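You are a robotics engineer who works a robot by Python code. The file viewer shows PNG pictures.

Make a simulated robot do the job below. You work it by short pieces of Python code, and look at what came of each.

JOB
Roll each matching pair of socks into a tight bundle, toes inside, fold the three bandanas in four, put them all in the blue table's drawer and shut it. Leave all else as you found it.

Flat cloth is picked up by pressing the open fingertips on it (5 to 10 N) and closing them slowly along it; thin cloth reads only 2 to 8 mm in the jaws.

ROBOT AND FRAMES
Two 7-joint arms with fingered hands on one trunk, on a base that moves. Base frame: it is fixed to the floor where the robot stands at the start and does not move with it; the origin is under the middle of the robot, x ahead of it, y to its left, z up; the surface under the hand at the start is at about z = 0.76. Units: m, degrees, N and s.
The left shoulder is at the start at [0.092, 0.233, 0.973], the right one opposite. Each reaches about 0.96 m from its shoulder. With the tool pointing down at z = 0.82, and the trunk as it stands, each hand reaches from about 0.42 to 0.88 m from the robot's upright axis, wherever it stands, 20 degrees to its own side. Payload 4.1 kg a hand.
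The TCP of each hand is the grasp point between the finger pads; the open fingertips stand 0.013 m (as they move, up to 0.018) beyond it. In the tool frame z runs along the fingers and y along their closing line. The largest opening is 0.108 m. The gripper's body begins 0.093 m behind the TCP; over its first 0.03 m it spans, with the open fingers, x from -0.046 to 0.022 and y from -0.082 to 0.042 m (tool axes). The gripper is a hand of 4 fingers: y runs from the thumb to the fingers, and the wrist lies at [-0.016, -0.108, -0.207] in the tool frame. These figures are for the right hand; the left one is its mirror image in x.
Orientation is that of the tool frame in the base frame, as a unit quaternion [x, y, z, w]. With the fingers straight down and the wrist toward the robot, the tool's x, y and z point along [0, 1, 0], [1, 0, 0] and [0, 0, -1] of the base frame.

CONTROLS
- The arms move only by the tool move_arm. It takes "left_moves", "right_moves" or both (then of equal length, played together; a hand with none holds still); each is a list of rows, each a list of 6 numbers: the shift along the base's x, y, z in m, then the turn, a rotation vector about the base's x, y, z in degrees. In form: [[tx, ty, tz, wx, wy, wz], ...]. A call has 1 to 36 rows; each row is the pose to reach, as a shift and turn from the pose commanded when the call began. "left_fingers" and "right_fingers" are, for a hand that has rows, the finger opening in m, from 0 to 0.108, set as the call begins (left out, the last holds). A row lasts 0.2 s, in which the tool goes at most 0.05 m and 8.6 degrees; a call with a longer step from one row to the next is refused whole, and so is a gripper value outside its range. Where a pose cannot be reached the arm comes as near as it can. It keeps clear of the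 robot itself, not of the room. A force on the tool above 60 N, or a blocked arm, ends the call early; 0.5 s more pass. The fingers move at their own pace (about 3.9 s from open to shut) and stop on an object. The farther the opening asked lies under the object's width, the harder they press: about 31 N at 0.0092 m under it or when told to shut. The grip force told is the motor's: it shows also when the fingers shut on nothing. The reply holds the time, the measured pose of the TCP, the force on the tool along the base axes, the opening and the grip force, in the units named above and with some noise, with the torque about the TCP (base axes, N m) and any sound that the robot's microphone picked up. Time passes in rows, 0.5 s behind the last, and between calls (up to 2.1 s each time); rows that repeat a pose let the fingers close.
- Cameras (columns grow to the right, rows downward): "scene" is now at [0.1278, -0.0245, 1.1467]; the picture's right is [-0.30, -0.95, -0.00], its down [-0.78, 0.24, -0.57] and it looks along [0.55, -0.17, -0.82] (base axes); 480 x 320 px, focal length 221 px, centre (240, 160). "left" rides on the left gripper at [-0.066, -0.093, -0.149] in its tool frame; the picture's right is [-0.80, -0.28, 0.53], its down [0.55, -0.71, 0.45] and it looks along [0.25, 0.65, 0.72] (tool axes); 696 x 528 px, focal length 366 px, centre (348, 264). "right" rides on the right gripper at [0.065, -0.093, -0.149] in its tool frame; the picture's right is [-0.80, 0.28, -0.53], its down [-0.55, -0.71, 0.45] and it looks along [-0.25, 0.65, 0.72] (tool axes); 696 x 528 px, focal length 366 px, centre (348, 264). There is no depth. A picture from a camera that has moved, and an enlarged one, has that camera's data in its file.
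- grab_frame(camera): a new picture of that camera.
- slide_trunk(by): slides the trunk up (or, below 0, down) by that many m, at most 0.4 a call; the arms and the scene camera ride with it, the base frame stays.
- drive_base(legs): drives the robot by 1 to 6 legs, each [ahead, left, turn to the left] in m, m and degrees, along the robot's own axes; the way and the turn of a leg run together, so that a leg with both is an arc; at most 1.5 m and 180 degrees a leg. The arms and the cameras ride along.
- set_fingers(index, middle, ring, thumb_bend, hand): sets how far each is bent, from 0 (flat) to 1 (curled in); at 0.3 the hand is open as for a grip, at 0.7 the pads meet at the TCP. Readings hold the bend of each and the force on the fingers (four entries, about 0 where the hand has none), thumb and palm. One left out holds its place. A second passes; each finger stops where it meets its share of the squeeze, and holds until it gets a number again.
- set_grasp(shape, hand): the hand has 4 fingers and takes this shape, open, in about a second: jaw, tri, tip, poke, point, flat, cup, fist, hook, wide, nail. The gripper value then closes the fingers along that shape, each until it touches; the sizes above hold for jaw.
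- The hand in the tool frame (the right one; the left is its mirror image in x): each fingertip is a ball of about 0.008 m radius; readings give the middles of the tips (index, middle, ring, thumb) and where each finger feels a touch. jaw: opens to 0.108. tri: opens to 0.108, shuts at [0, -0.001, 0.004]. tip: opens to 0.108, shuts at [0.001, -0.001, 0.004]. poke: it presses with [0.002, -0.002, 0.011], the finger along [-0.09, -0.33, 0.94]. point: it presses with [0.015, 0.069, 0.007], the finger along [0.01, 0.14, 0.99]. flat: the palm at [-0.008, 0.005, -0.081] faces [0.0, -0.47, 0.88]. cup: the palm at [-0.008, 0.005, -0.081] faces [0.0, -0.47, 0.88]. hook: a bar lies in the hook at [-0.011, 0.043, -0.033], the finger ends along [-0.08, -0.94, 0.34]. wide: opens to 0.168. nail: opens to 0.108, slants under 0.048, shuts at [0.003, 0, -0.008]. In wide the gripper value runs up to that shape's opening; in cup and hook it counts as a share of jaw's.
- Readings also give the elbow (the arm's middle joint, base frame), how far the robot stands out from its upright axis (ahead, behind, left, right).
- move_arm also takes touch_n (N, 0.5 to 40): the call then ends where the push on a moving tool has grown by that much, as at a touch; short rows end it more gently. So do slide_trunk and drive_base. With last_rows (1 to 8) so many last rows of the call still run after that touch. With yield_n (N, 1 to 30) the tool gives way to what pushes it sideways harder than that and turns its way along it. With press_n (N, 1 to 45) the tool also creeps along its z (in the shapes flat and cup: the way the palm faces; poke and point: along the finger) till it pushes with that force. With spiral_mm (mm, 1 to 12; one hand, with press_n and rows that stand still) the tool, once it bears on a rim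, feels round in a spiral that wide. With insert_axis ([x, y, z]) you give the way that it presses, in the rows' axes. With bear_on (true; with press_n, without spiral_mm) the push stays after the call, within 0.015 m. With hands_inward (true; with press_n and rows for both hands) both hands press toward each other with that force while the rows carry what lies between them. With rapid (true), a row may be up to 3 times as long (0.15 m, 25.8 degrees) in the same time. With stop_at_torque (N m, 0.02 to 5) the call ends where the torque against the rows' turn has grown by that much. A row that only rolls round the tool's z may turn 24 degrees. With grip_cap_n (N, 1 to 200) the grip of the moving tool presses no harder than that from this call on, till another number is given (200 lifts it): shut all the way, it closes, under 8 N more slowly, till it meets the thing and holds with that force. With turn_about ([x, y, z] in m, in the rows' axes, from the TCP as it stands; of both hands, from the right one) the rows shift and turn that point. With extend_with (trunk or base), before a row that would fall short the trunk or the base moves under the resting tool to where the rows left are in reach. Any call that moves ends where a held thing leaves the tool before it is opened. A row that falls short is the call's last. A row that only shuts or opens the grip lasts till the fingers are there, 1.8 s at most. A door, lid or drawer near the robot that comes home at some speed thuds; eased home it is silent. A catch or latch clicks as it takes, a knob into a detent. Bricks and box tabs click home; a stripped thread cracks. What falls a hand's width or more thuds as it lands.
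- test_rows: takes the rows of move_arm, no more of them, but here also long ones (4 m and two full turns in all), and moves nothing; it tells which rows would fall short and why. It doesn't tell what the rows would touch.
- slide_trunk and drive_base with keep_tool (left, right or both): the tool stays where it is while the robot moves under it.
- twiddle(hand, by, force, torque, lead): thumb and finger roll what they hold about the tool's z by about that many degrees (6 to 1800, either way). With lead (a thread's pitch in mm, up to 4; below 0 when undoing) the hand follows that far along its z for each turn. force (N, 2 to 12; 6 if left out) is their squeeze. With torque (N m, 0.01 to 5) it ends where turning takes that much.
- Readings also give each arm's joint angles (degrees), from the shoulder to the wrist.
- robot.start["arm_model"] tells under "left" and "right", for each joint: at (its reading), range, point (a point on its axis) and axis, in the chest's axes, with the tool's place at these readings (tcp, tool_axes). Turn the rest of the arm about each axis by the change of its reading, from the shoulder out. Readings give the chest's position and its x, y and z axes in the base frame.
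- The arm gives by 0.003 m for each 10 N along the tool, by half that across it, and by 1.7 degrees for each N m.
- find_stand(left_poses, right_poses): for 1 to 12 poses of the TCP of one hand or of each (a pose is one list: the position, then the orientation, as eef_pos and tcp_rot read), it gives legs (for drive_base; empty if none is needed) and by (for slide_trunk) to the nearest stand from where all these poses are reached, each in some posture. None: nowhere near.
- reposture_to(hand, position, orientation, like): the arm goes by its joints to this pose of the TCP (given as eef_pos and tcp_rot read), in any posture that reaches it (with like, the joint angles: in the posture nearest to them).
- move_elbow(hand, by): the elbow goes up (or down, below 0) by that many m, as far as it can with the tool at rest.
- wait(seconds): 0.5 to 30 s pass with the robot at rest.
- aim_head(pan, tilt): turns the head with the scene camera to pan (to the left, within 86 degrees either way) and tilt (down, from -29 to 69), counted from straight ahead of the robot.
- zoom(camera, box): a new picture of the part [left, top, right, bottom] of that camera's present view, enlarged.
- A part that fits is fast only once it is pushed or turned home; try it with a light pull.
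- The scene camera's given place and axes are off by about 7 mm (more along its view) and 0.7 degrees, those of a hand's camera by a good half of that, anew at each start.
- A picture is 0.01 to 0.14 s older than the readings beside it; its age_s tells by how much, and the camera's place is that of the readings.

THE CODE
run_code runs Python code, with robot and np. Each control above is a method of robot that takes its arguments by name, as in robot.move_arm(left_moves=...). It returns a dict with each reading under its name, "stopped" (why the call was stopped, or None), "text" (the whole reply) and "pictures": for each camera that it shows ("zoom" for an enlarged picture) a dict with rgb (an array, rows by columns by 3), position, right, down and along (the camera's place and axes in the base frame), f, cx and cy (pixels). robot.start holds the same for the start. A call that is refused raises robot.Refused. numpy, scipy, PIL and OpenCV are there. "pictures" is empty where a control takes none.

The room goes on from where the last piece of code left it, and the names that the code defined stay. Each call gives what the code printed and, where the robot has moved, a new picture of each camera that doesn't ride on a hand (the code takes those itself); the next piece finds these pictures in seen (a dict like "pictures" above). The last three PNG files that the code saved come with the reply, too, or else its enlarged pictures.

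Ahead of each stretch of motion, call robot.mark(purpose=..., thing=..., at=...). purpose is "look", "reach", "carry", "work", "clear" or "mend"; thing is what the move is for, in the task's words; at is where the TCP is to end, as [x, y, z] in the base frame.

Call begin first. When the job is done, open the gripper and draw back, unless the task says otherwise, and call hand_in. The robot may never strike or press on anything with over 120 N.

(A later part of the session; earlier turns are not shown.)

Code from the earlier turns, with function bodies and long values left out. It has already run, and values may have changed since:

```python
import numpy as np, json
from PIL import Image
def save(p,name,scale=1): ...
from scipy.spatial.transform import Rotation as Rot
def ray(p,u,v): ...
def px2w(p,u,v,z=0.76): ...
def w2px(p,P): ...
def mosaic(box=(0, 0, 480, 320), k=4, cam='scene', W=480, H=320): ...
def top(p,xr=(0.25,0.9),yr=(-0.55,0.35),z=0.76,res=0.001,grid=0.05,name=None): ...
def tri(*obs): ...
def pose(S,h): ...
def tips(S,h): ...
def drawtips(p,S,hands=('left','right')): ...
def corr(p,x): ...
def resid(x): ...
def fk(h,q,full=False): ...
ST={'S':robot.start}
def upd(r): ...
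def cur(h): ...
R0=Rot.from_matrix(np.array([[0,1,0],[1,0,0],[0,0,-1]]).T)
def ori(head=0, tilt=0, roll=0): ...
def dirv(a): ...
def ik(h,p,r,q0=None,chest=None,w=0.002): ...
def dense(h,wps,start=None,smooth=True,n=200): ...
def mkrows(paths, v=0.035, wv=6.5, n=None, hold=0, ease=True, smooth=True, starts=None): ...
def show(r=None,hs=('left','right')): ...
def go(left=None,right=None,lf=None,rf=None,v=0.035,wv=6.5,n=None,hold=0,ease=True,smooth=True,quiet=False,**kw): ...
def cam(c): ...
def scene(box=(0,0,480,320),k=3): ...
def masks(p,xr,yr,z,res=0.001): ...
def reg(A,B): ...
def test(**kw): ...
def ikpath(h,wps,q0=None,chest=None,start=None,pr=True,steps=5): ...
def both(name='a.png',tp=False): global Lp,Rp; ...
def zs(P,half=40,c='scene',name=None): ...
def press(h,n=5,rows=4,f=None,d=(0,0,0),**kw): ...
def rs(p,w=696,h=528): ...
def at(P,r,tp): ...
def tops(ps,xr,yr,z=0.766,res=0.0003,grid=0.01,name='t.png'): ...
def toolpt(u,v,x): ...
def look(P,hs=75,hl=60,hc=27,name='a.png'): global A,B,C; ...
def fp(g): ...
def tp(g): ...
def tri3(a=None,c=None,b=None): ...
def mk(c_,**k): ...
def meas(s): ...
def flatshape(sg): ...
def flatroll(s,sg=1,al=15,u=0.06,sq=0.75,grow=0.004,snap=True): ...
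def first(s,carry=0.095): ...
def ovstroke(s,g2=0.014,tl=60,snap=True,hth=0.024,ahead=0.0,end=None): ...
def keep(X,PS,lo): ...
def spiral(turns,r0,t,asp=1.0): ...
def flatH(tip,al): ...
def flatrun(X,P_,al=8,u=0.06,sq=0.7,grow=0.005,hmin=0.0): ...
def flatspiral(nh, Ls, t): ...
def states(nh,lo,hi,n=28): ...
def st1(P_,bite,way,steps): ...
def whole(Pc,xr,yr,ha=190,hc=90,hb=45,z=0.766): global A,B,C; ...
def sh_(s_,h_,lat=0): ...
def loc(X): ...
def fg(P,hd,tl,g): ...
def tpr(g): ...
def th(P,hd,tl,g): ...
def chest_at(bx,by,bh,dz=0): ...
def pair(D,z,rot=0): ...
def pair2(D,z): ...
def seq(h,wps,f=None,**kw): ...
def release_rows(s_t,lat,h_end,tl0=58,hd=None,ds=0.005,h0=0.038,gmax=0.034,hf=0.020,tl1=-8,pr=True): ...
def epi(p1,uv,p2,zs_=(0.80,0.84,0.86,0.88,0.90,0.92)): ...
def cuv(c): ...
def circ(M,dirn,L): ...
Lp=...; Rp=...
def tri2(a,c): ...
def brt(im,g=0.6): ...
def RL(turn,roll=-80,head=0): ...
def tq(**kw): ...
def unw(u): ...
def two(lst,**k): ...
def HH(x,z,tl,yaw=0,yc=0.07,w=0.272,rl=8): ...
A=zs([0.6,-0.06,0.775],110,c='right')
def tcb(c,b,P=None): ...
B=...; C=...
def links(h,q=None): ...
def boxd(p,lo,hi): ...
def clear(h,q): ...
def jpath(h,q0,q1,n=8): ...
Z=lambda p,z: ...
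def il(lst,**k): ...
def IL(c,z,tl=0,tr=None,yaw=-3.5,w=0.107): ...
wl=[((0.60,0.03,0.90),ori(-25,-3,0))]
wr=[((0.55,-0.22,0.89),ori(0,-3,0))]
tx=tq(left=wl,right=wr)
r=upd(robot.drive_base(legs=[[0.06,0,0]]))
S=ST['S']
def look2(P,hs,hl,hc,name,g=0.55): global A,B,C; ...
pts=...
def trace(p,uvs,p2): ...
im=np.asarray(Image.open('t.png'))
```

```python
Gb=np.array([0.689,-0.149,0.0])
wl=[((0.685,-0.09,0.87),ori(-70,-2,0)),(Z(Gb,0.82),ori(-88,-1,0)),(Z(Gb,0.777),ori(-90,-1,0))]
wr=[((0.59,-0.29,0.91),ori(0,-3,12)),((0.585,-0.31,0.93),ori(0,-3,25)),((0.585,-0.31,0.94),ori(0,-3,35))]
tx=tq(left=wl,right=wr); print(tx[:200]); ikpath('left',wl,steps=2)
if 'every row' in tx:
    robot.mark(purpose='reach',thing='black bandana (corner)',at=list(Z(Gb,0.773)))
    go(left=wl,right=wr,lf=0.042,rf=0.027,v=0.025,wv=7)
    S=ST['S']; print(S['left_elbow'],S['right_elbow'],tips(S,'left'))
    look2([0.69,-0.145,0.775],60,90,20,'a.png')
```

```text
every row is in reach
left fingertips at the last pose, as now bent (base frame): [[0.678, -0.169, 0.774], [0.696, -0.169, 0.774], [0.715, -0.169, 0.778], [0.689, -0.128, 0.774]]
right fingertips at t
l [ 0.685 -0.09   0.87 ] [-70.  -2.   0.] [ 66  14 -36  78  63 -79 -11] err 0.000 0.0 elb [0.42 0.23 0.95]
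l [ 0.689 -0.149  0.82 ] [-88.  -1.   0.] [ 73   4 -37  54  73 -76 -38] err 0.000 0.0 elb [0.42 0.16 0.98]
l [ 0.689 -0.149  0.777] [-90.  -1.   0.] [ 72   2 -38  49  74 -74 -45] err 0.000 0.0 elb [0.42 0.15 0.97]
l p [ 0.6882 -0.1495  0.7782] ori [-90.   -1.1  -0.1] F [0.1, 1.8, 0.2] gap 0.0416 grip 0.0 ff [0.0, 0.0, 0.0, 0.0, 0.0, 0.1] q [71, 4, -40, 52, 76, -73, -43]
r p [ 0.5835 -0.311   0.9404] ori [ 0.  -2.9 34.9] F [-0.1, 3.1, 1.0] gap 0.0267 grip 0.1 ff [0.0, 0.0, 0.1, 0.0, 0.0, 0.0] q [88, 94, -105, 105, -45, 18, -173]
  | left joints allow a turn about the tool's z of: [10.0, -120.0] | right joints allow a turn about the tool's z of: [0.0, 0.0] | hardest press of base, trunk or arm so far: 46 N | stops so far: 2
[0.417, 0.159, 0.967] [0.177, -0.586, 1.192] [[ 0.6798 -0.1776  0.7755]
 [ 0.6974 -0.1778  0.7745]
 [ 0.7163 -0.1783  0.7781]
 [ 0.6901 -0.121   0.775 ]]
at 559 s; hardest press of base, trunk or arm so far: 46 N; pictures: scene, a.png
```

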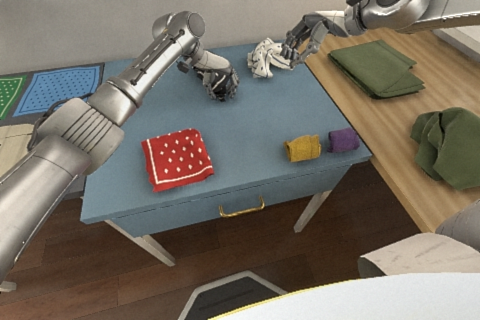

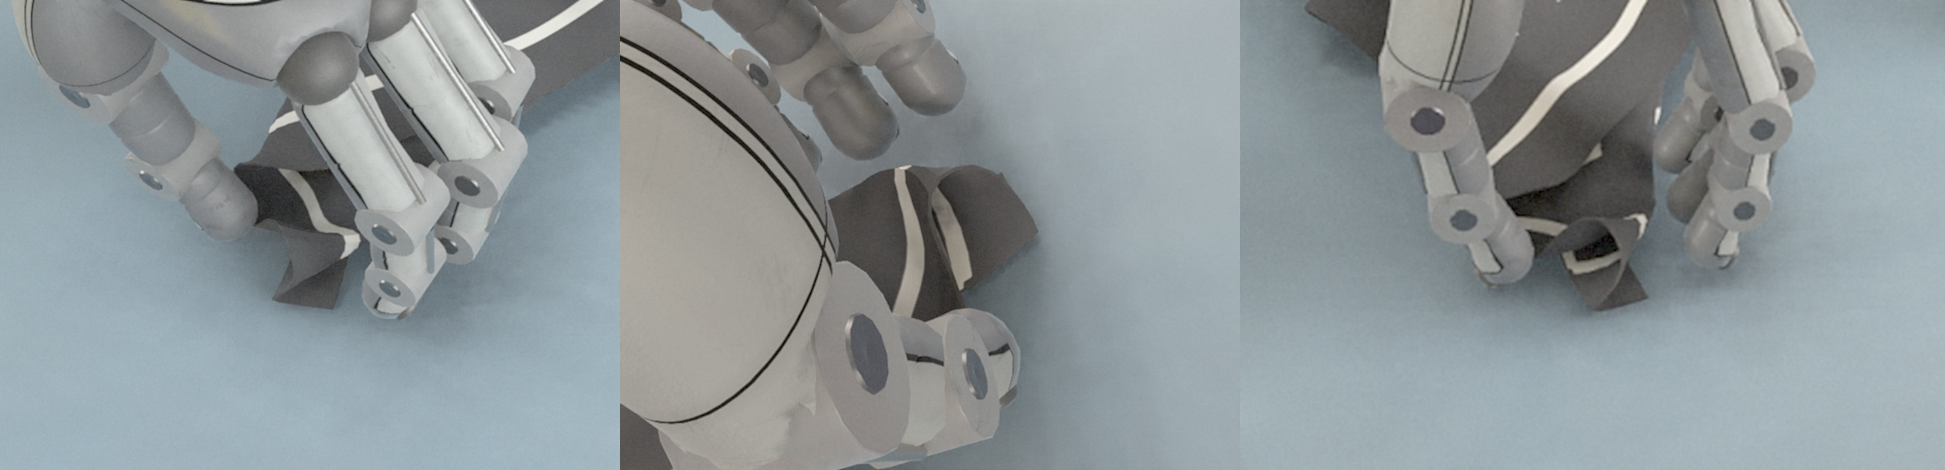

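```python
go(left=[(np.array([0.692,-0.149,0.7735]),ori(-90,-1,0))],n=2,quiet=True)
press('left',4,rows=9,f=0.0,grip_cap_n=15)
print(ST['S']['left_fingertips'])
look2([0.69,-0.145,0.775],60,90,20,'a.png')
```

```text
l p [ 0.6913 -0.1489  0.7745] ori [-90.  -1.   0.] F [0.1, 1.3, 3.8] gap 0.0 grip 14.5 ff [0.0, 0.1, 0.0, 0.0, 0.2, 0.0] q [72, 3, -40, 49, 76, -72, -44]
  | left joints allow a turn about the tool's z of: [10.0, -120.0] | hardest press of base, trunk or arm so far: 46 N | stops so far: 2
[[-0.0123, 0.0003, 0.0035], [0.0102, 0.0074, 0.0051], [0.0275, 0.001, 0.0012], [-0.0009, -0.0108, 0.0057]]
at 564 s; hardest press of base, trunk or arm so far: 46 N; pictures: scene, a.png
```

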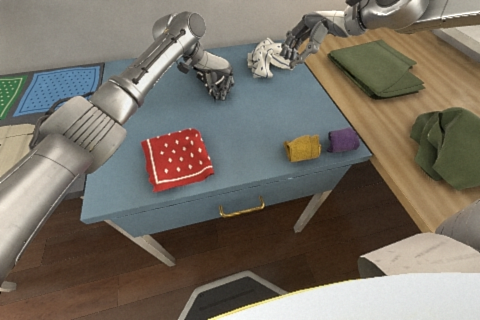

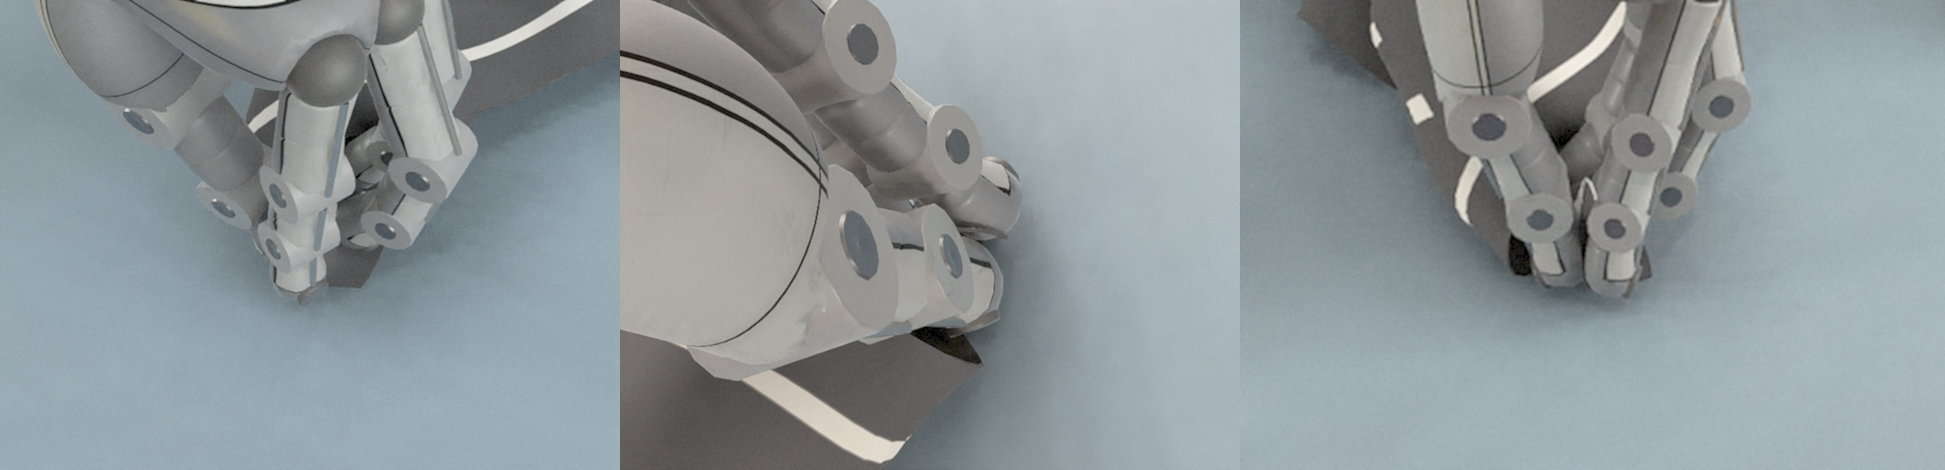

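```python
wl=[((0.695,-0.135,0.85),ori(-85,-1,0)),((0.70,-0.07,1.0),ori(-65,-5,0)),((0.68,0.0,1.13),ori(-45,-12,-5)),((0.67,0.03,1.235),ori(-30,-18,-10))]
tx=tq(left=wl); print(tx[:200]); ikpath('left',wl,steps=2)
if 'every row' in tx:
    robot.mark(purpose='work',thing='black bandana',at=list(wl[-1][0]))
    go(left=wl,v=0.028,hold=3)
    print(ST['S']['left_fingertips'],ST['S']['left_elbow'])
    both('b.png'); q=zs([0.67,0.03,0.95],90); Image.fromarray(brt(rs(q,1200,800),0.6)).save('s.png')
```

```text
every row is in reach
left fingertips at the last pose, as now bent (base frame): [[0.664, 0.019, 1.231], [0.682, 0.034, 1.228], [0.686, 0.053, 1.227], [0.662, 0.034, 1.224]]
l [ 0.695 -0.135  0.85 ] [-85.  -1.   0.] [ 74   7 -39  58  75 -76 -33] err 0.000 0.0 elb [0.43 0.18 0.99]
l [ 0.7  -0.07  1.  ] [-65.  -5.  -0.] [ 76  19 -32  79  68 -83  -4] err 0.000 0.0 elb [0.44 0.25 1.02]
l [0.68 0.   1.13] [-45. -12.  -5.] [ 78  27 -23  92  64 -90  20] err 0.000 0.0 elb [0.44 0.3  1.06]
l [0.67  0.03  1.235] [-30. -18. -10.] [ 84  30 -19  94  60 -94  34] err 0.000 0.0 elb [0.44 0.31 1.11]
l p [0.6703 0.0303 1.2321] ori [-30.3 -17.6  -9.8] F [-0.9, -0.3, -0.6] gap 0.0 grip 14.7 ff [0.0, 0.0, 0.0, 0.0, 0.0, 0.1] q [84, 32, -20, 95, 61, -94, 35]
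  | left joints allow a turn about the tool's z of: [90.0, -130.0] | hardest press of base, trunk or arm so far: 46 N | stops so far: 2
[[-0.0115, 0.0033, 0.0048], [0.0103, 0.0037, 0.0041], [0.027, -0.001, 0.0009], [-0.0013, -0.0071, 0.0037]] [0.436, 0.317, 1.11]
at 571 s; hardest press of base, trunk or arm so far: 46 N; pictures: scene, b.png, s.png
```

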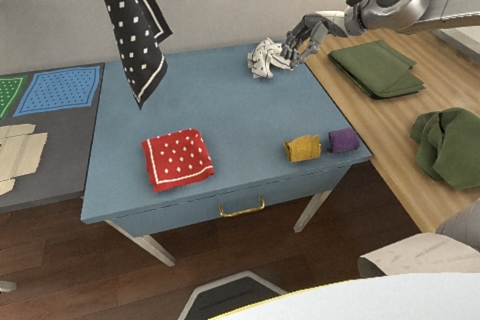

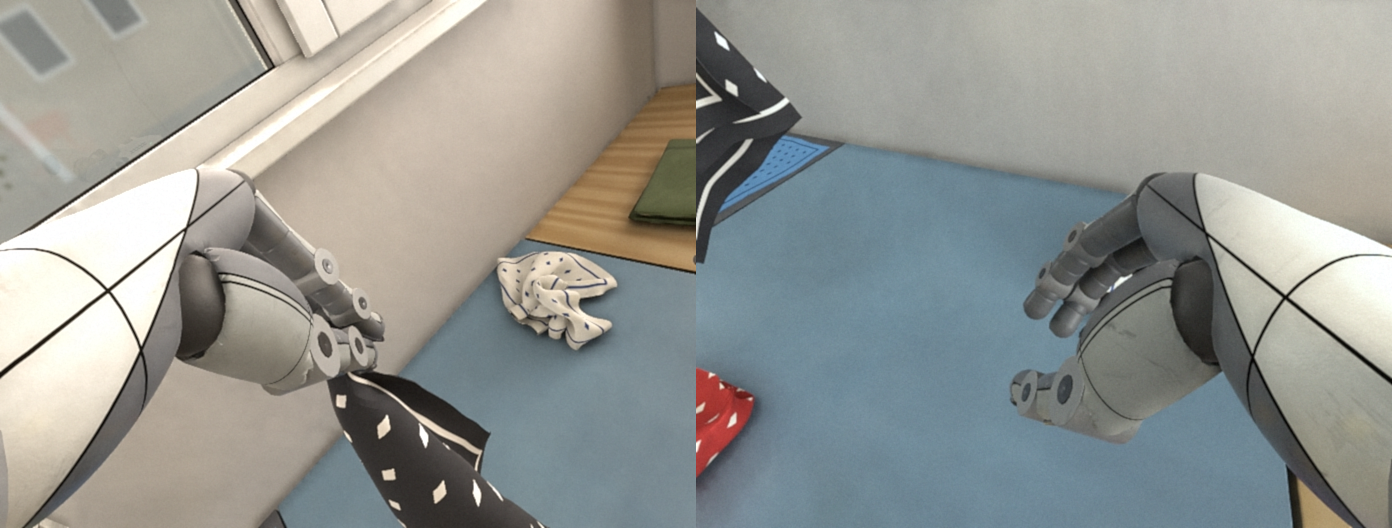

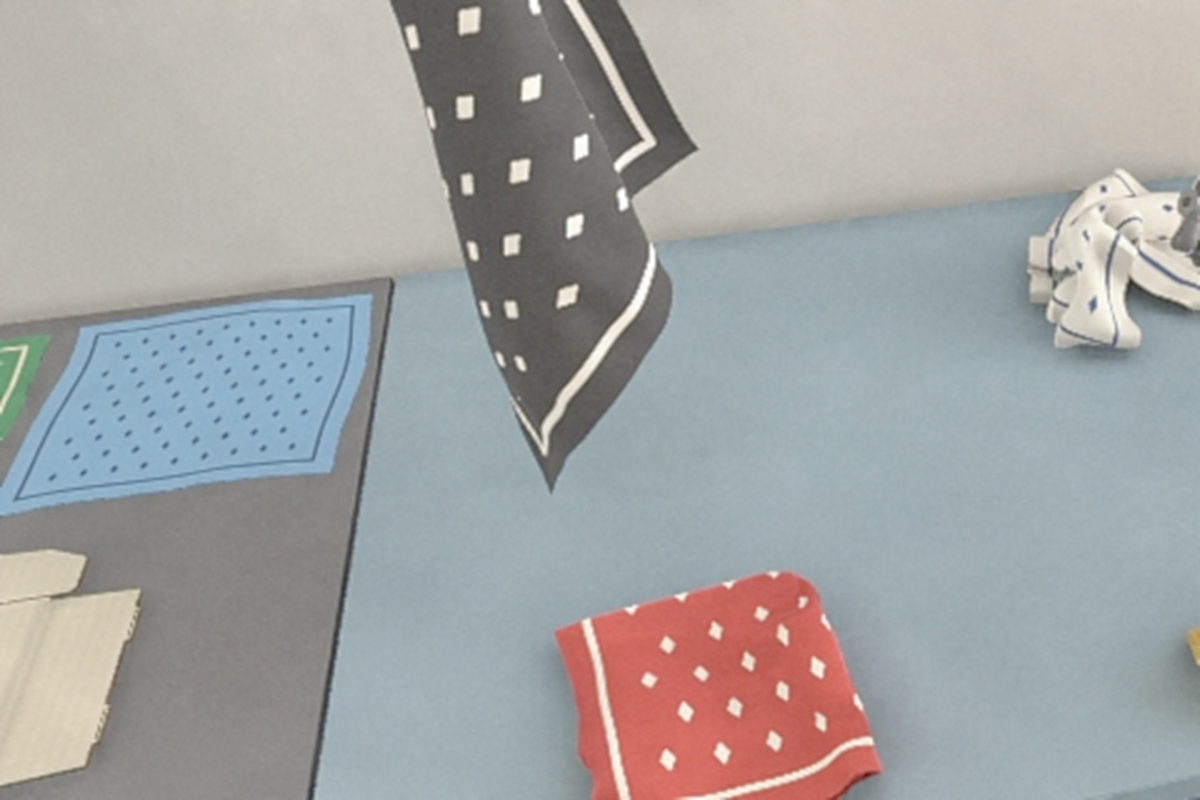

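```python
P0,e=tri((Rp,801-696,117),(q,698/2.5,149/2.5),(Lp,490,434)); print(P0,e)
look2(P0+[0,0.03,0.02],75,60,35,'a.png')
c=zs(cur('left')[0],70,c='left'); Image.fromarray(brt(rs(c,928,704))).save('b.png')
```

```text
[ 0.7222 -0.041   0.9693] [0.0083, 0.0063, 0.0096]
at 573 s; hardest press of base, trunk or arm so far: 46 N; pictures: a.png, b.png
```

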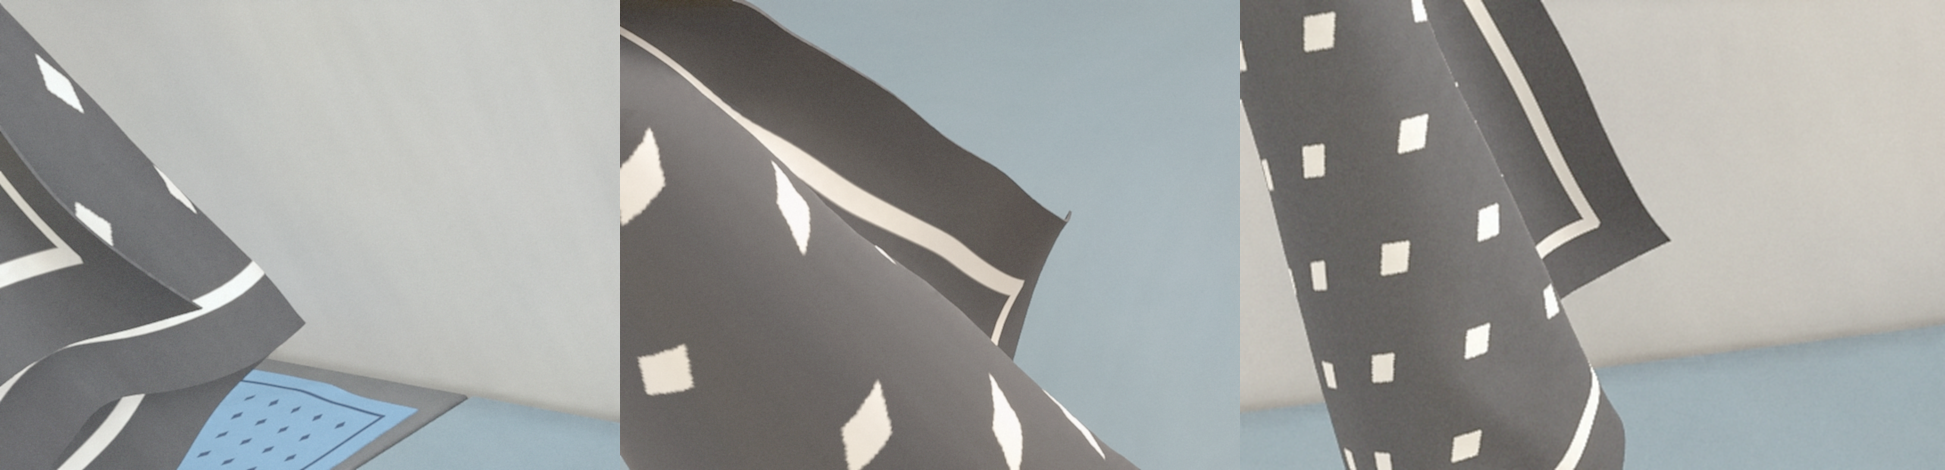

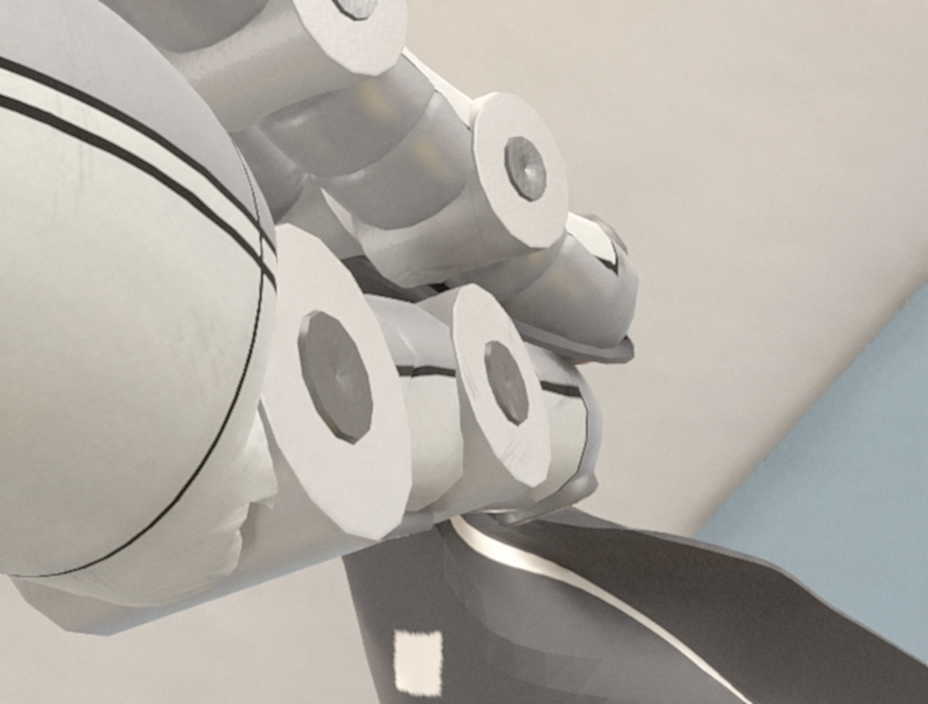

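```python
print('bc',tri3(c=(1024,284),b=(1599,224)),tri3(a=(82,260),b=(1599,224)),tri3(a=(262,268),b=(1599,224)))
print('tip',tri3(c=(1070,213),b=(1670,240)),tri3(a=(203,305),b=(1670,240)),tri3(a=(305,322),b=(1670,240)))
a=zs([0.68,0.03,0.93],130,c='right'); Image.fromarray(brt(rs(a,928,704))).save('a.png')
```

```text
bc (array([ 0.6959, -0.0126,  0.9913]), [0.0016, 0.0016]) (array([ 0.6968, -0.0111,  0.991 ]), [0.0006, 0.0006]) (array([ 0.7436, -0.0099,  0.9709]), [0.0019, 0.0019])
tip (array([ 0.7014, -0.0363,  0.98  ]), [0.0016, 0.0016]) (array([ 0.7035, -0.0348,  0.9793]), [0.0009, 0.0009]) (array([ 0.7293, -0.0352,  0.9658]), [0.0003, 0.0003])
at 573 s; hardest press of base, trunk or arm so far: 46 N; pictures: a.png
```

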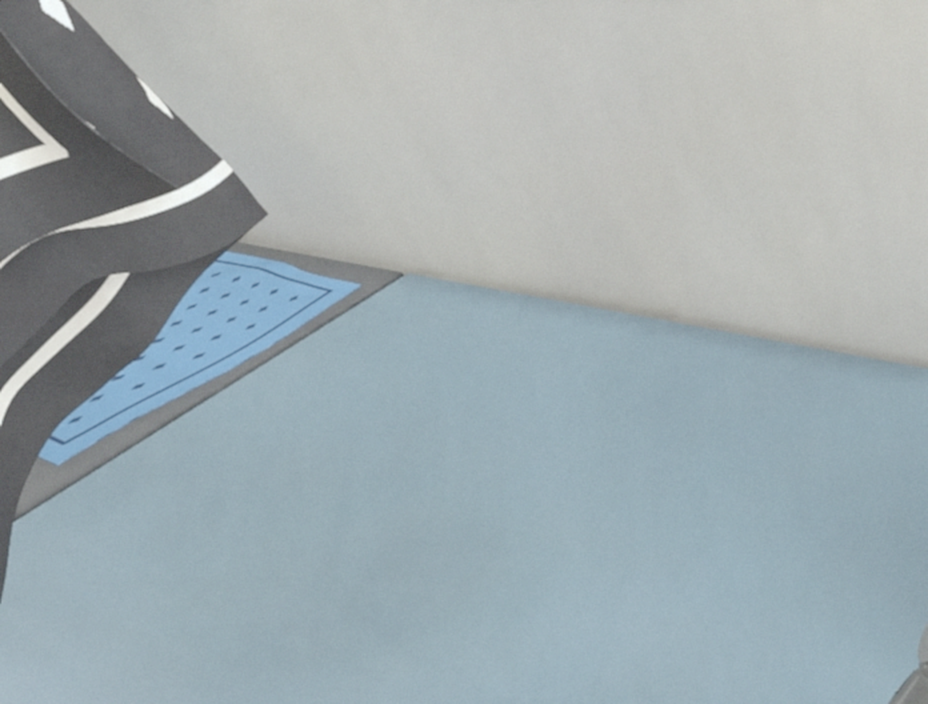

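```python
wl=[((0.67,0.03,1.232),ori(-62,-15,-10))]
wr=[((0.625,-0.125,1.015),ori(-22,0,60))]
tx=tq(left=wl,right=wr); print(tx[:200]); ikpath('right',wr,steps=3)
if 'every row' in tx:
    robot.mark(purpose='reach',thing='black bandana (second corner)',at=list(wr[0][0]))
    go(left=wl,right=wr,v=0.025,wv=4,hold=4)
    both('b.png'); look2([0.665,-0.01,0.98],130,70,45,'a.png')
```

```text
every row is in reach
left fingertips at the last pose, as now bent (base frame): [[0.661, 0.021, 1.23], [0.68, 0.03, 1.228], [0.695, 0.041, 1.227], [0.665, 0.034, 1.227]]
right fingertips at the last
r [ 0.625 -0.125  1.015] [-22.   0.  60.] [ 120   71 -139  120  -22  -28 -148] err 0.000 0.0 elb [ 0.28 -0.48  1.29]
l p [0.6699 0.0304 1.2323] ori [-61.9 -15.4 -10.2] F [-0.5, 1.2, 0.5] gap 0.0 grip 15.2 ff [0.1, 0.1, 0.1, 0.0, 0.0, 0.1] q [89, 29, -13, 74, 85, -96, 1]
r p [ 0.6251 -0.1247  1.0148] ori [-21.9  -0.1  60.1] F [-2.3, 2.7, 1.0] gap 0.0267 grip 0.0 ff [0.0, 0.0, 0.0, 0.1, 0.1, 0.1] q [124, 69, -144, 120, -26, -29, -141]
  | left joints allow a turn about the tool's z of: [40.0, -140.0] | right joints allow a turn about the tool's z of: [40.0, -170.0] | hardest press of base, trunk or arm so far: 46 N | stops so far: 2
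at 577 s; hardest press of base, trunk or arm so far: 46 N; pictures: scene, b.png, a.png
```

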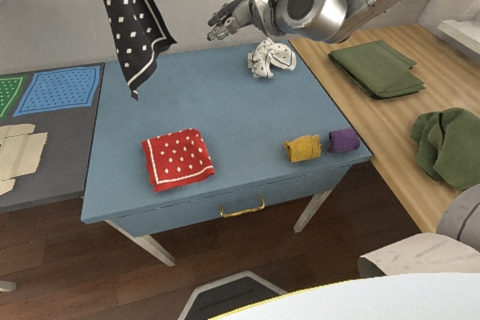

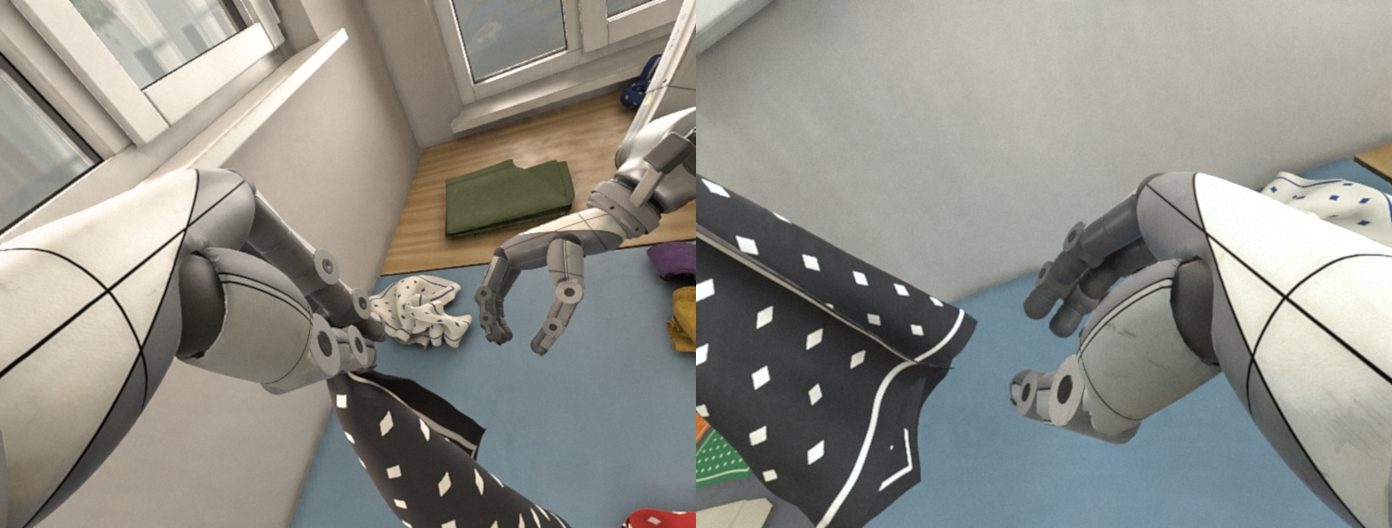

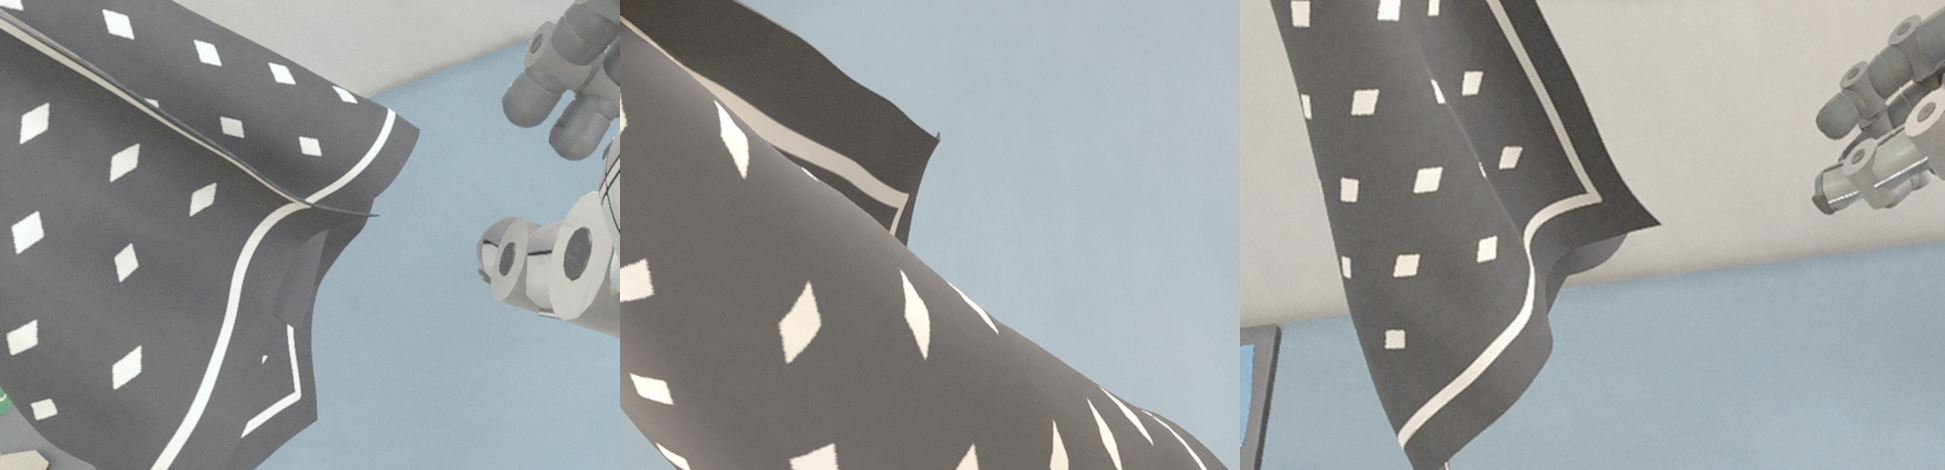

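```python
T=tri3(a=(378,215),c=(939,133),b=(1661,224)); print('tip',T)
Bc=tri3(c=(908,194),b=(1601,202)); print('bc',Bc)
def uvA(P): u,v=w2px(A,P); return round(u*620/696),round(v*470/528)
print(uvA(Bc[0]))
# flap plane from the right camera (edge on): points on the scene rays that project on the flap line
def onray(b,line):
    o=B['position']; X=px2w(B,(b[0]-1240)*480/705,b[1]*320/470,0.8); best=None
    for s in np.linspace(0.2,1,1601):
        P=o+(X-o)*s; u,v=w2px(A,P); u*=620/696; v*=470/528
        e=abs(v-np.interp(u,*np.array(line).T))
        if 0<u<400 and (best is None or e<best[0]): best=(e,P)
    return np.round(best[1],4),round(best[0],1)
line=[(0,14),(150,103),(250,170),(310,205),(378,215)]
for b in [(1601,202),(1511,157),(1472,83),(1590,110),(1560,60),(1620,235),(1560,203)]: print(b,onray(b,line))
print('far fold',tri3(a=(420,131),b=(1625,245)))
```

```text
tip (array([ 0.6629, -0.0418,  0.9798]), [0.0002, 0.0006, 0.0007])
bc (array([ 0.6682, -0.0181,  0.991 ]), [0.0013, 0.0013])
(311, 207)
(1601, 202) (array([ 0.6708, -0.0168,  0.989 ]), np.float64(0.3))
(1511, 157) (array([0.6973, 0.0177, 1.001 ]), np.float64(0.5))
(1472, 83) (array([0.6988, 0.0243, 1.0318]), np.float64(0.5))
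(1590, 110) (array([ 0.6578, -0.0221,  1.0327]), np.float64(0.4))
(1560, 60) (array([ 0.6618, -0.0152,  1.0508]), np.float64(0.8))
(1620, 235) (array([ 0.6791, -0.0215,  0.9689]), np.float64(0.2))
(1560, 203) (array([0.687 , 0.0018, 0.9832]), np.float64(0.4))
far fold (array([ 0.7586, -0.0209,  0.9258]), [0.0032, 0.0032])
at 577 s; hardest press of base, trunk or arm so far: 46 N; pictures: none, as the robot has not moved
```

```python
G=np.array([0.671,-0.013,0.996]); Rg=ori(-26,0,63); zt=Rg.apply([0,0,1])
wr=[(G-zt*0.06,Rg),(G,Rg)]
tx=tq(right=wr); print(tx[:200])
if 'every row' in tx:
    robot.mark(purpose='reach',thing='black bandana (second corner)',at=list(G))
    go(right=wr,v=0.014,wv=4,hold=1)
    look2(G,110,60,30,'a.png')
```

```text
every row is in reach
right fingertips at the last pose, as now bent (base frame): [[0.693, -0.015, 1.003], [0.689, -0.023, 0.986], [0.685, -0.034, 0.973], [0.652, -0.001, 0.995]]
r p [ 0.6708 -0.0126  0.9966] ori [-26.4   0.1  62.7] F [-1.9, 1.9, 0.8] gap 0.0267 grip 0.0 ff [0.1, 0.0, 0.0, 0.0, 0.0, 0.1] q [118, 50, -135, 115, -8, -42, -144]
  | right joints allow a turn about the tool's z of: [50.0, -180.0] | hardest press of base, trunk or arm so far: 46 N | stops so far: 2
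at 580 s; hardest press of base, trunk or arm so far: 46 N; pictures: scene, a.png
```

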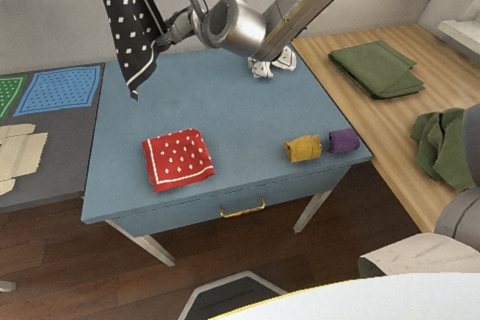

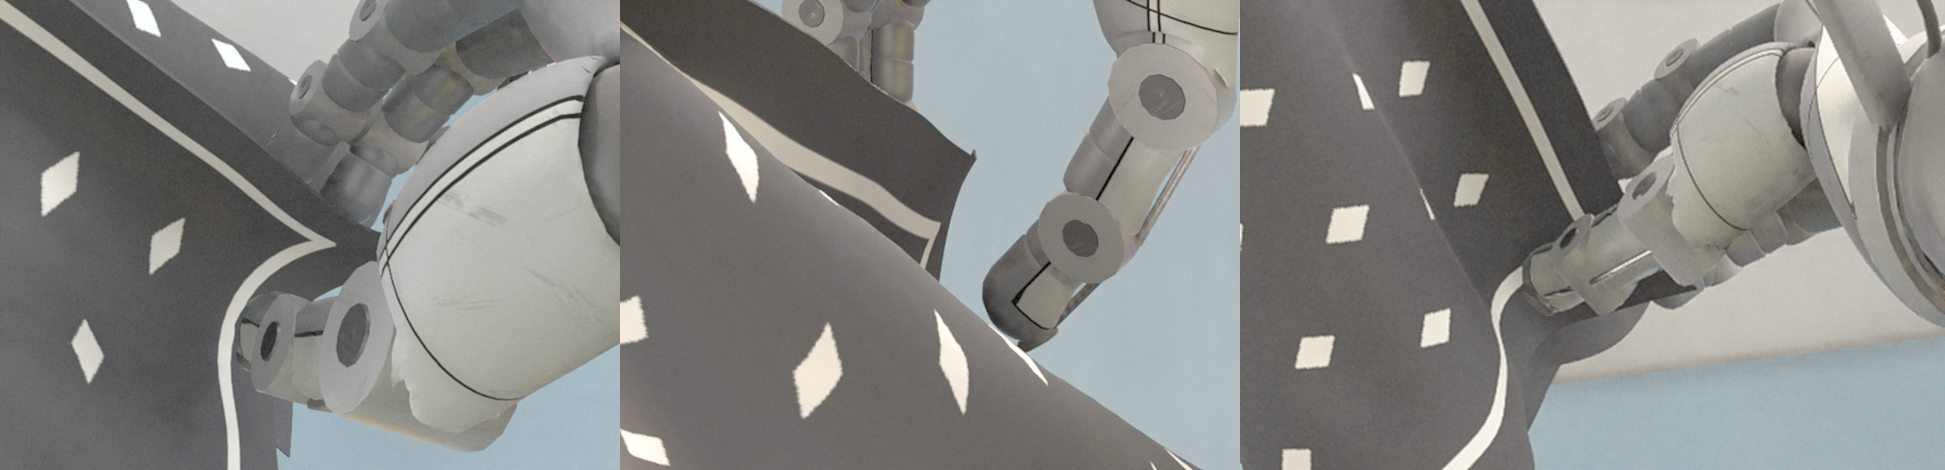

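```python
go(right=[(G,Rg)],rf=0.0,n=1,hold=6,grip_cap_n=15,quiet=True)
print(ST['S']['right_fingertips'])
wl=[((0.665,0.10,1.20),ori(-35,-12,-8)),((0.655,0.135,1.125),ori(-10,-10,-5))]
wr=[((0.665,-0.075,1.05),ori(-15,-5,35)),((0.655,-0.10,1.125),ori(0,-10,5))]
tx=tq(left=wl,right=wr); print(tx[:200])
if 'every row' in tx and ST['S']['right_fingertips'][3][1]<-0.005:
    robot.mark(purpose='work',thing='black bandana',at=list(wr[-1][0]))
    go(left=wl,right=wr,v=0.018,wv=5,hold=3)
    print(ST['S']['left_fingertips'],ST['S']['left_elbow'])
    both('b.png'); q=zs([0.67,0.03,0.95],90); Image.fromarray(brt(rs(q,1200,800),0.6)).save('s.png')
```

```text
[[0.0089, 0.0019, 0.0042], [-0.0085, 0.0046, 0.0059], [-0.0268, 0.0005, 0.0009], [0.0003, -0.0105, 0.0042]]
right hand would fall short: row 1, 2 (row 1: joint 3, 7 at its end (1 is at the shoulder); short by 0.013 m and 5.0 degrees; another posture of the arm reaches the last pose; with extend_with the rob
at 582 s; hardest press of base, trunk or arm so far: 46 N; pictures: scene
```

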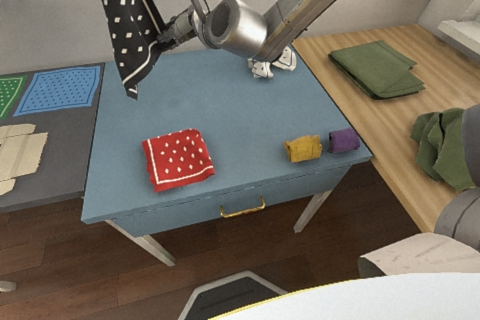

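```python
for h1,t1,r1 in [(-30,0,35),(-40,0,35),(-40,-10,25),(-30,10,30),(-45,0,15),(-25,-15,35)]:
    wr=[((0.665,-0.075,1.05),ori(h1,t1,r1)),((0.655,-0.10,1.125),ori(-5,-10,3))]
    print((h1,t1,r1),tq(left=wl,right=wr)[:130].replace('\n',' '))
```

```text
(-30, 0, 35) right hand would fall short: row 1, 2 (row 1: joint 3, 7 at its end (1 is at the shoulder); short by 0.019 m and 7.0 degrees; anot
(-40, 0, 35) right hand would fall short: row 1, 2 (row 1: joint 3, 7 at its end (1 is at the shoulder); short by 0.016 m and 6.0 degrees; anot
(-40, -10, 25) right hand would fall short: row 1, 2 (row 1: joint 3, 7 at its end (1 is at the shoulder); short by 0.029 m and 15.0 degrees; ano
(-30, 10, 30) right hand would fall short: row 1, 2 (row 1: joint 3, 7 at its end (1 is at the shoulder); short by 0.03 m and 13.0 degrees; anot
(-45, 0, 15) right hand would fall short: row 1, 2 (row 1: joint 3, 7 at its end (1 is at the shoulder); short by 0.041 m and 26.0 degrees; ano
(-25, -15, 35) right hand would fall short: row 1, 2 (row 1: joint 3, 7 at its end (1 is at the shoulder); short by 0.014 m and 5.0 degrees; anot
at 583 s; hardest press of base, trunk or arm so far: 46 N; pictures: scene
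```

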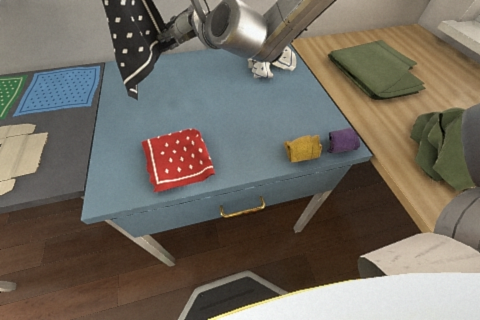

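```python
def jposes(h,q0,q1,n):
    out=[]
    for u in np.arange(1,n+1)/n:
        P,Rt=fk(h,np.array(q0)+(np.array(q1)-np.array(q0))*u); out.append((P+np.array(ST['S']['chest position']),Rot.from_matrix(Rt)))
    return out
def eul(r): return np.round((r*R0.inv()).as_euler('ZYX',degrees=True))
q0=ST['S']['right_joint angles']; Pe=np.array([0.655,-0.10,1.125])
q1,e,ea=ik('right',Pe,ori(0,-10,3),[135,55,-125,100,-95,45,-100]); print(np.round(q1),e,ea)
jp=jposes('right',q0,q1,6)
for p,r in jp: print(np.round(p,3),eul(r))
wr=[(G+(Pe-G)*(i+1)/6,r) for i,(p,r) in enumerate(jp)]
print(tq(right=wr)[:200]); print(tq(right=jp)[:200])
for h1,t1,r1 in [(0,-10,45),(10,-10,35),(0,-25,40),(20,0,30),(-10,-30,50)]:
    w=[((0.665,-0.06,1.04),ori(h1,t1,r1)),((0.655,-0.10,1.125),ori(0,-10,3))]
    print((h1,t1,r1),tq(right=w)[:130].replace('\n',' '))
```

```text
[ 135.   55. -118.   89.  -83.   49. -119.] 3.21537589957579e-06 0.0009558693684888848
[0.639 0.033 1.033] [-11.  -2.  61.]
[0.611 0.052 1.049] [ 0. -2. 54.]
[0.597 0.044 1.056] [ 8. -3. 43.]
[0.603 0.013 1.063] [10. -3. 29.]
[ 0.625 -0.037  1.085] [ 7. -5. 16.]
[ 0.655 -0.1    1.128] [ -0. -10.   3.]
every row is in reach
right fingertips at the last pose, as now bent (base frame): [[0.659, -0.091, 1.121], [0.661, -0.11, 1.119], [0.656, -0.127, 1.123], [0.647, -0.099, 1.12]]
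every row is in reach
right fingertips at the last pose, as now bent (base frame): [[0.658, -0.092, 1.125], [0.661, -0.11, 1.122], [0.656, -0.128, 1.126], [0.646, -0.1, 1.123]]
(0, -10, 45) every row is in reach right fingertips at the last pose, as now bent (base frame): [[0.658, -0.091, 1.121], [0.661, -0.11, 1.119],
(10, -10, 35) every row is in reach right fingertips at the last pose, as now bent (base frame): [[0.658, -0.091, 1.121], [0.661, -0.11, 1.119],
(0, -25, 40) right hand would fall short: row 2 (row 2: joint 3, 7 at its end (1 is at the shoulder); short by 0.067 m and 28.0 degrees; anothe
(20, 0, 30) every row is in reach right fingertips at the last pose, as now bent (base frame): [[0.658, -0.091, 1.121], [0.661, -0.11, 1.119],
(-10, -30, 50) right hand would fall short: row 2 (row 2: joint 3, 7 at its end (1 is at the shoulder); short by 0.063 m and 33.0 degrees; anothe
at 583 s; hardest press of base, trunk or arm so far: 46 N; pictures: scene
```

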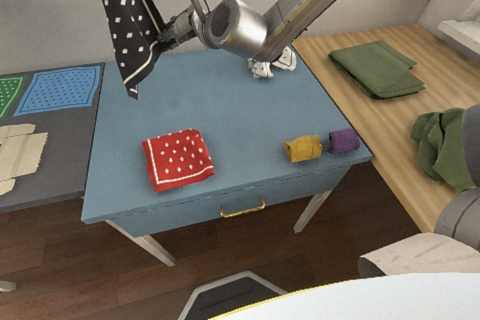

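```python
wl=[((0.665,0.095,1.205),ori(-35,-12,-8)),((0.655,0.135,1.125),ori(-10,-10,-5))]
wr=[((0.665,-0.06,1.04),ori(8,-6,40)),((0.655,-0.10,1.125),ori(0,-10,3))]
tx=tq(left=wl,right=wr); print(tx[:100])
if 'every row' in tx:
    robot.mark(purpose='work',thing='black bandana',at=list(wr[-1][0]))
    go(left=wl,right=wr,v=0.018,wv=5.5,hold=3)
    print(ST['S']['left_fingertips'],ST['S']['left_elbow'])
    both('b.png'); q=zs([0.67,0.03,0.95],90); Image.fromarray(brt(rs(q,1200,800),0.6)).save('s.png')
```

```text
every row is in reach
left fingertips at the last pose, as now bent (base frame): [[0.656, 0.122, 1.
l p [0.6545 0.1343 1.1245] ori [-10.  -10.1  -5. ] F [0.0, -3.2, 1.3] gap 0.0 grip 14.6 ff [0.1, 0.0, 0.0, 0.0, 0.0, 0.1] q [73, 43, -28, 111, 55, -102, 53]
r p [ 0.6553 -0.0988  1.1249] ori [  0.1 -10.    2.8] F [-1.7, 4.8, -1.7] gap 0.0 grip 14.9 ff [0.1, 0.0, 0.0, 0.0, 0.1, 0.0] q [138, 54, -124, 90, -79, 45, -119]
  | left joints allow a turn about the tool's z of: [140.0, -150.0] | right joints allow a turn about the tool's z of: [130.0, -30.0] | hardest press of base, trunk or arm so far: 46 N | stops so far: 2
[[-0.0103, 0.0041, 0.0052], [0.01, 0.0048, 0.0046], [0.027, -0.001, 0.0009], [-0.0012, -0.0065, 0.004]] [0.405, 0.404, 1.064]
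at 589 s; hardest press of base, trunk or arm so far: 46 N; pictures: scene, b.png, s.png
```

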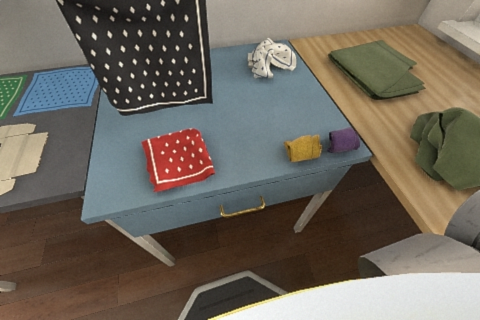

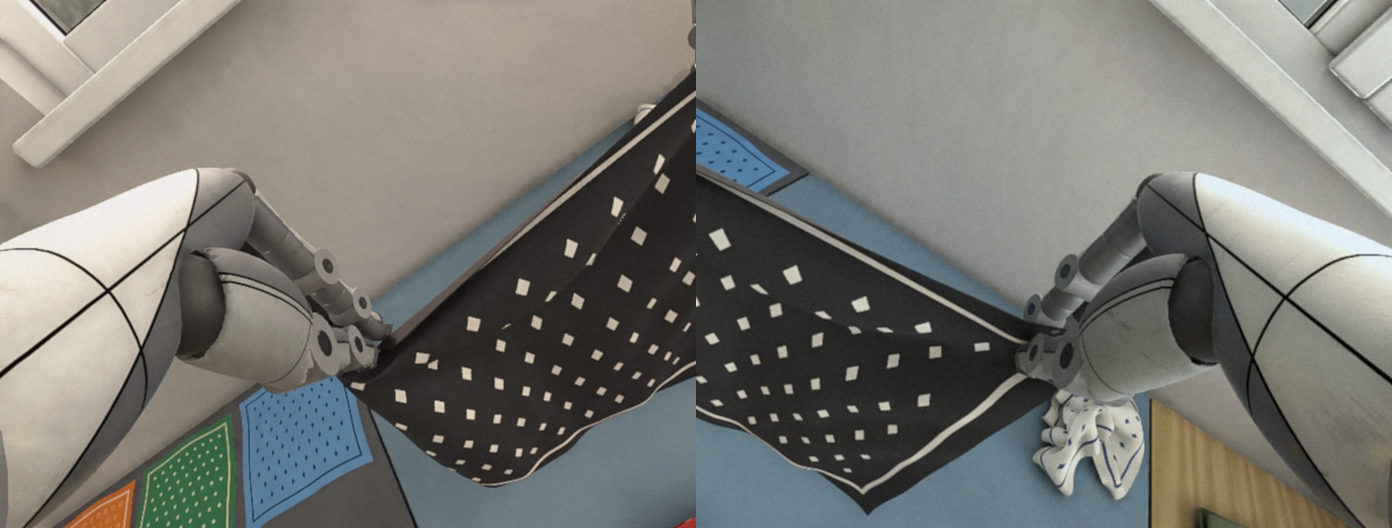

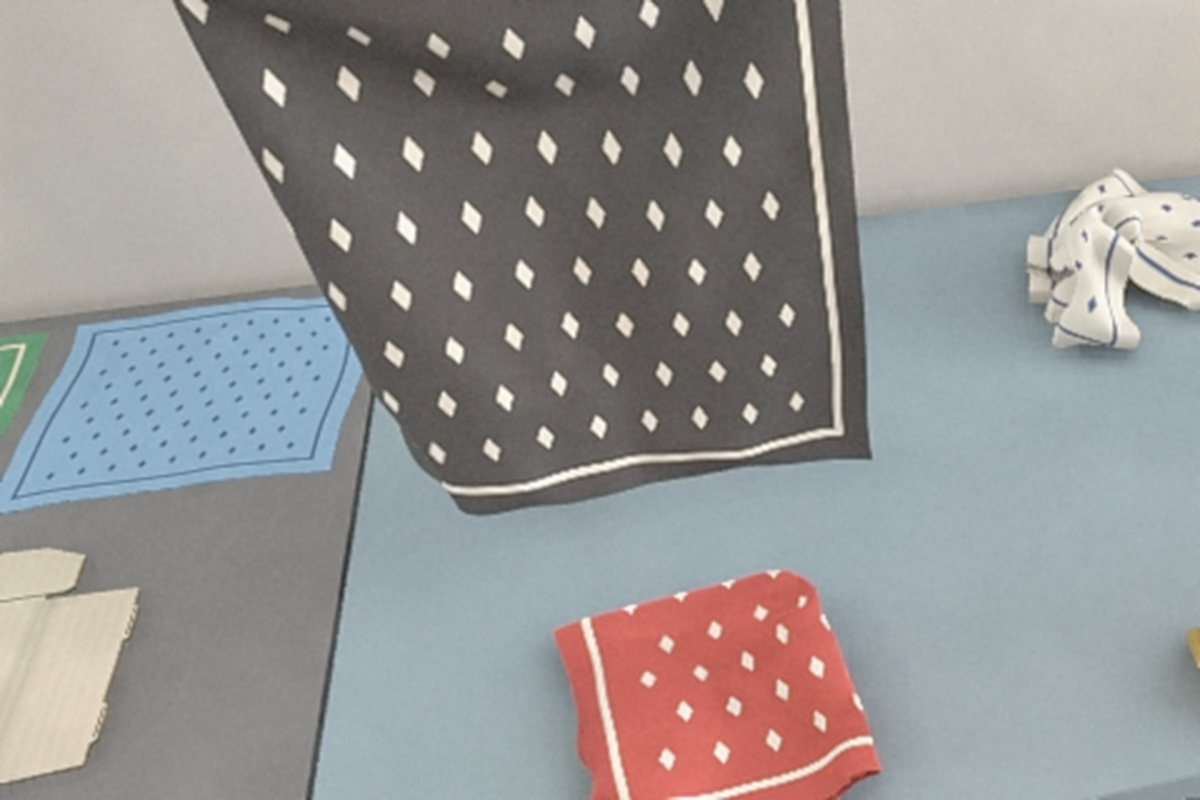

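```python
wl=[((0.66,0.12,1.06),ori(-5,-5,-30)),((0.66,0.05,1.0),ori(0,-3,-55))]
wr=[((0.66,-0.07,1.185),ori(0,-12,3)),((0.66,-0.025,1.215),ori(0,-15,0))]
wl2=[((0.655,0.15,0.985),ori(0,-3,-60))]
tx=tq(left=wl+wl2,right=wr+wr[-1:]); print(tx[:200]); ikpath('left',wl+wl2,steps=2)
if 'every row' in tx:
    robot.mark(purpose='mend',thing='black bandana (doubled corner)',at=list(wl[-1][0]))
    go(left=wl,right=wr,v=0.022,wv=6)
    go(left=[wl[-1]],lf=0.027,n=1,hold=4,quiet=True)
    go(left=wl2,v=0.022,hold=5)
    print(ST['S']['left_fingertips'],ST['S']['left_elbow'])
    both('b.png'); q=zs([0.67,0.03,0.95],90); Image.fromarray(brt(rs(q,1200,800),0.6)).save('s.png')
```

```text
every row is in reach
left fingertips at the last pose, as now bent (base frame): [[0.659, 0.14, 0.993], [0.661, 0.151, 0.975], [0.656, 0.163, 0.961], [0.649, 0.146, 0.984]]
right fingertips at the la
l [0.66 0.12 1.06] [ -5.  -5. -30.] [ 59  38 -18 111  58 -90  61] err 0.000 0.0 elb [0.38 0.41 0.97]
l [0.66 0.05 1.  ] [  0.  -3. -55.] [ 44  26 -15 114  49 -75  71] err 0.000 0.0 elb [0.35 0.36 0.86]
l [0.655 0.15  0.985] [  0.  -3. -60.] [ 36  32  -4 114  62 -71  61] err 0.000 0.0 elb [0.3  0.41 0.84]
l p [0.6598 0.0514 1.0022] ori [ -0.2  -2.8 -55.1] F [-0.3, 0.9, 6.5] gap 0.0 grip 15.3 ff [0.0, 0.1, 0.1, 0.0, 0.1, 0.0] q [45, 26, -15, 114, 50, -75, 71]
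r p [ 0.6601 -0.0252  1.2132] ori [  0.  -15.   -0.2] F [-1.1, 1.0, -5.6] gap 0.0 grip 15.2 ff [0.1, 0.1, 0.0, 0.1, 0.0, 0.0] q [144, 44, -120, 78, -75, 53, -121]
  | left joints allow a turn about the tool's z of: [220.0, -150.0] | right joints allow a turn about the tool's z of: [100.0, -40.0] | hardest press of base, trunk or arm so far: 46 N | stops so far: 2
l p [0.6555 0.15   0.9852] ori [ -0.2  -2.8 -60. ] F [-0.2, -1.4, 1.3] gap 0.0294 grip 0.1 ff [0.1, 0.0, 0.1, 0.0, 0.1, 0.0] q [36, 33, -4, 114, 63, -70, 62]
  | left joints allow a turn about the tool's z of: [200.0, -160.0] | hardest press of base, trunk or arm so far: 46 N | stops so far: 2
[[-0.0081, 0.0216, 0.004], [0.0092, 0.0207, 0.0038], [0.028, 0.0211, 0.0003], [0.0006, -0.0218, 0.0033]] [0.297, 0.42, 0.844]
at 599 s; hardest press of base, trunk or arm so far: 46 N; pictures: scene, b.png, s.png
```

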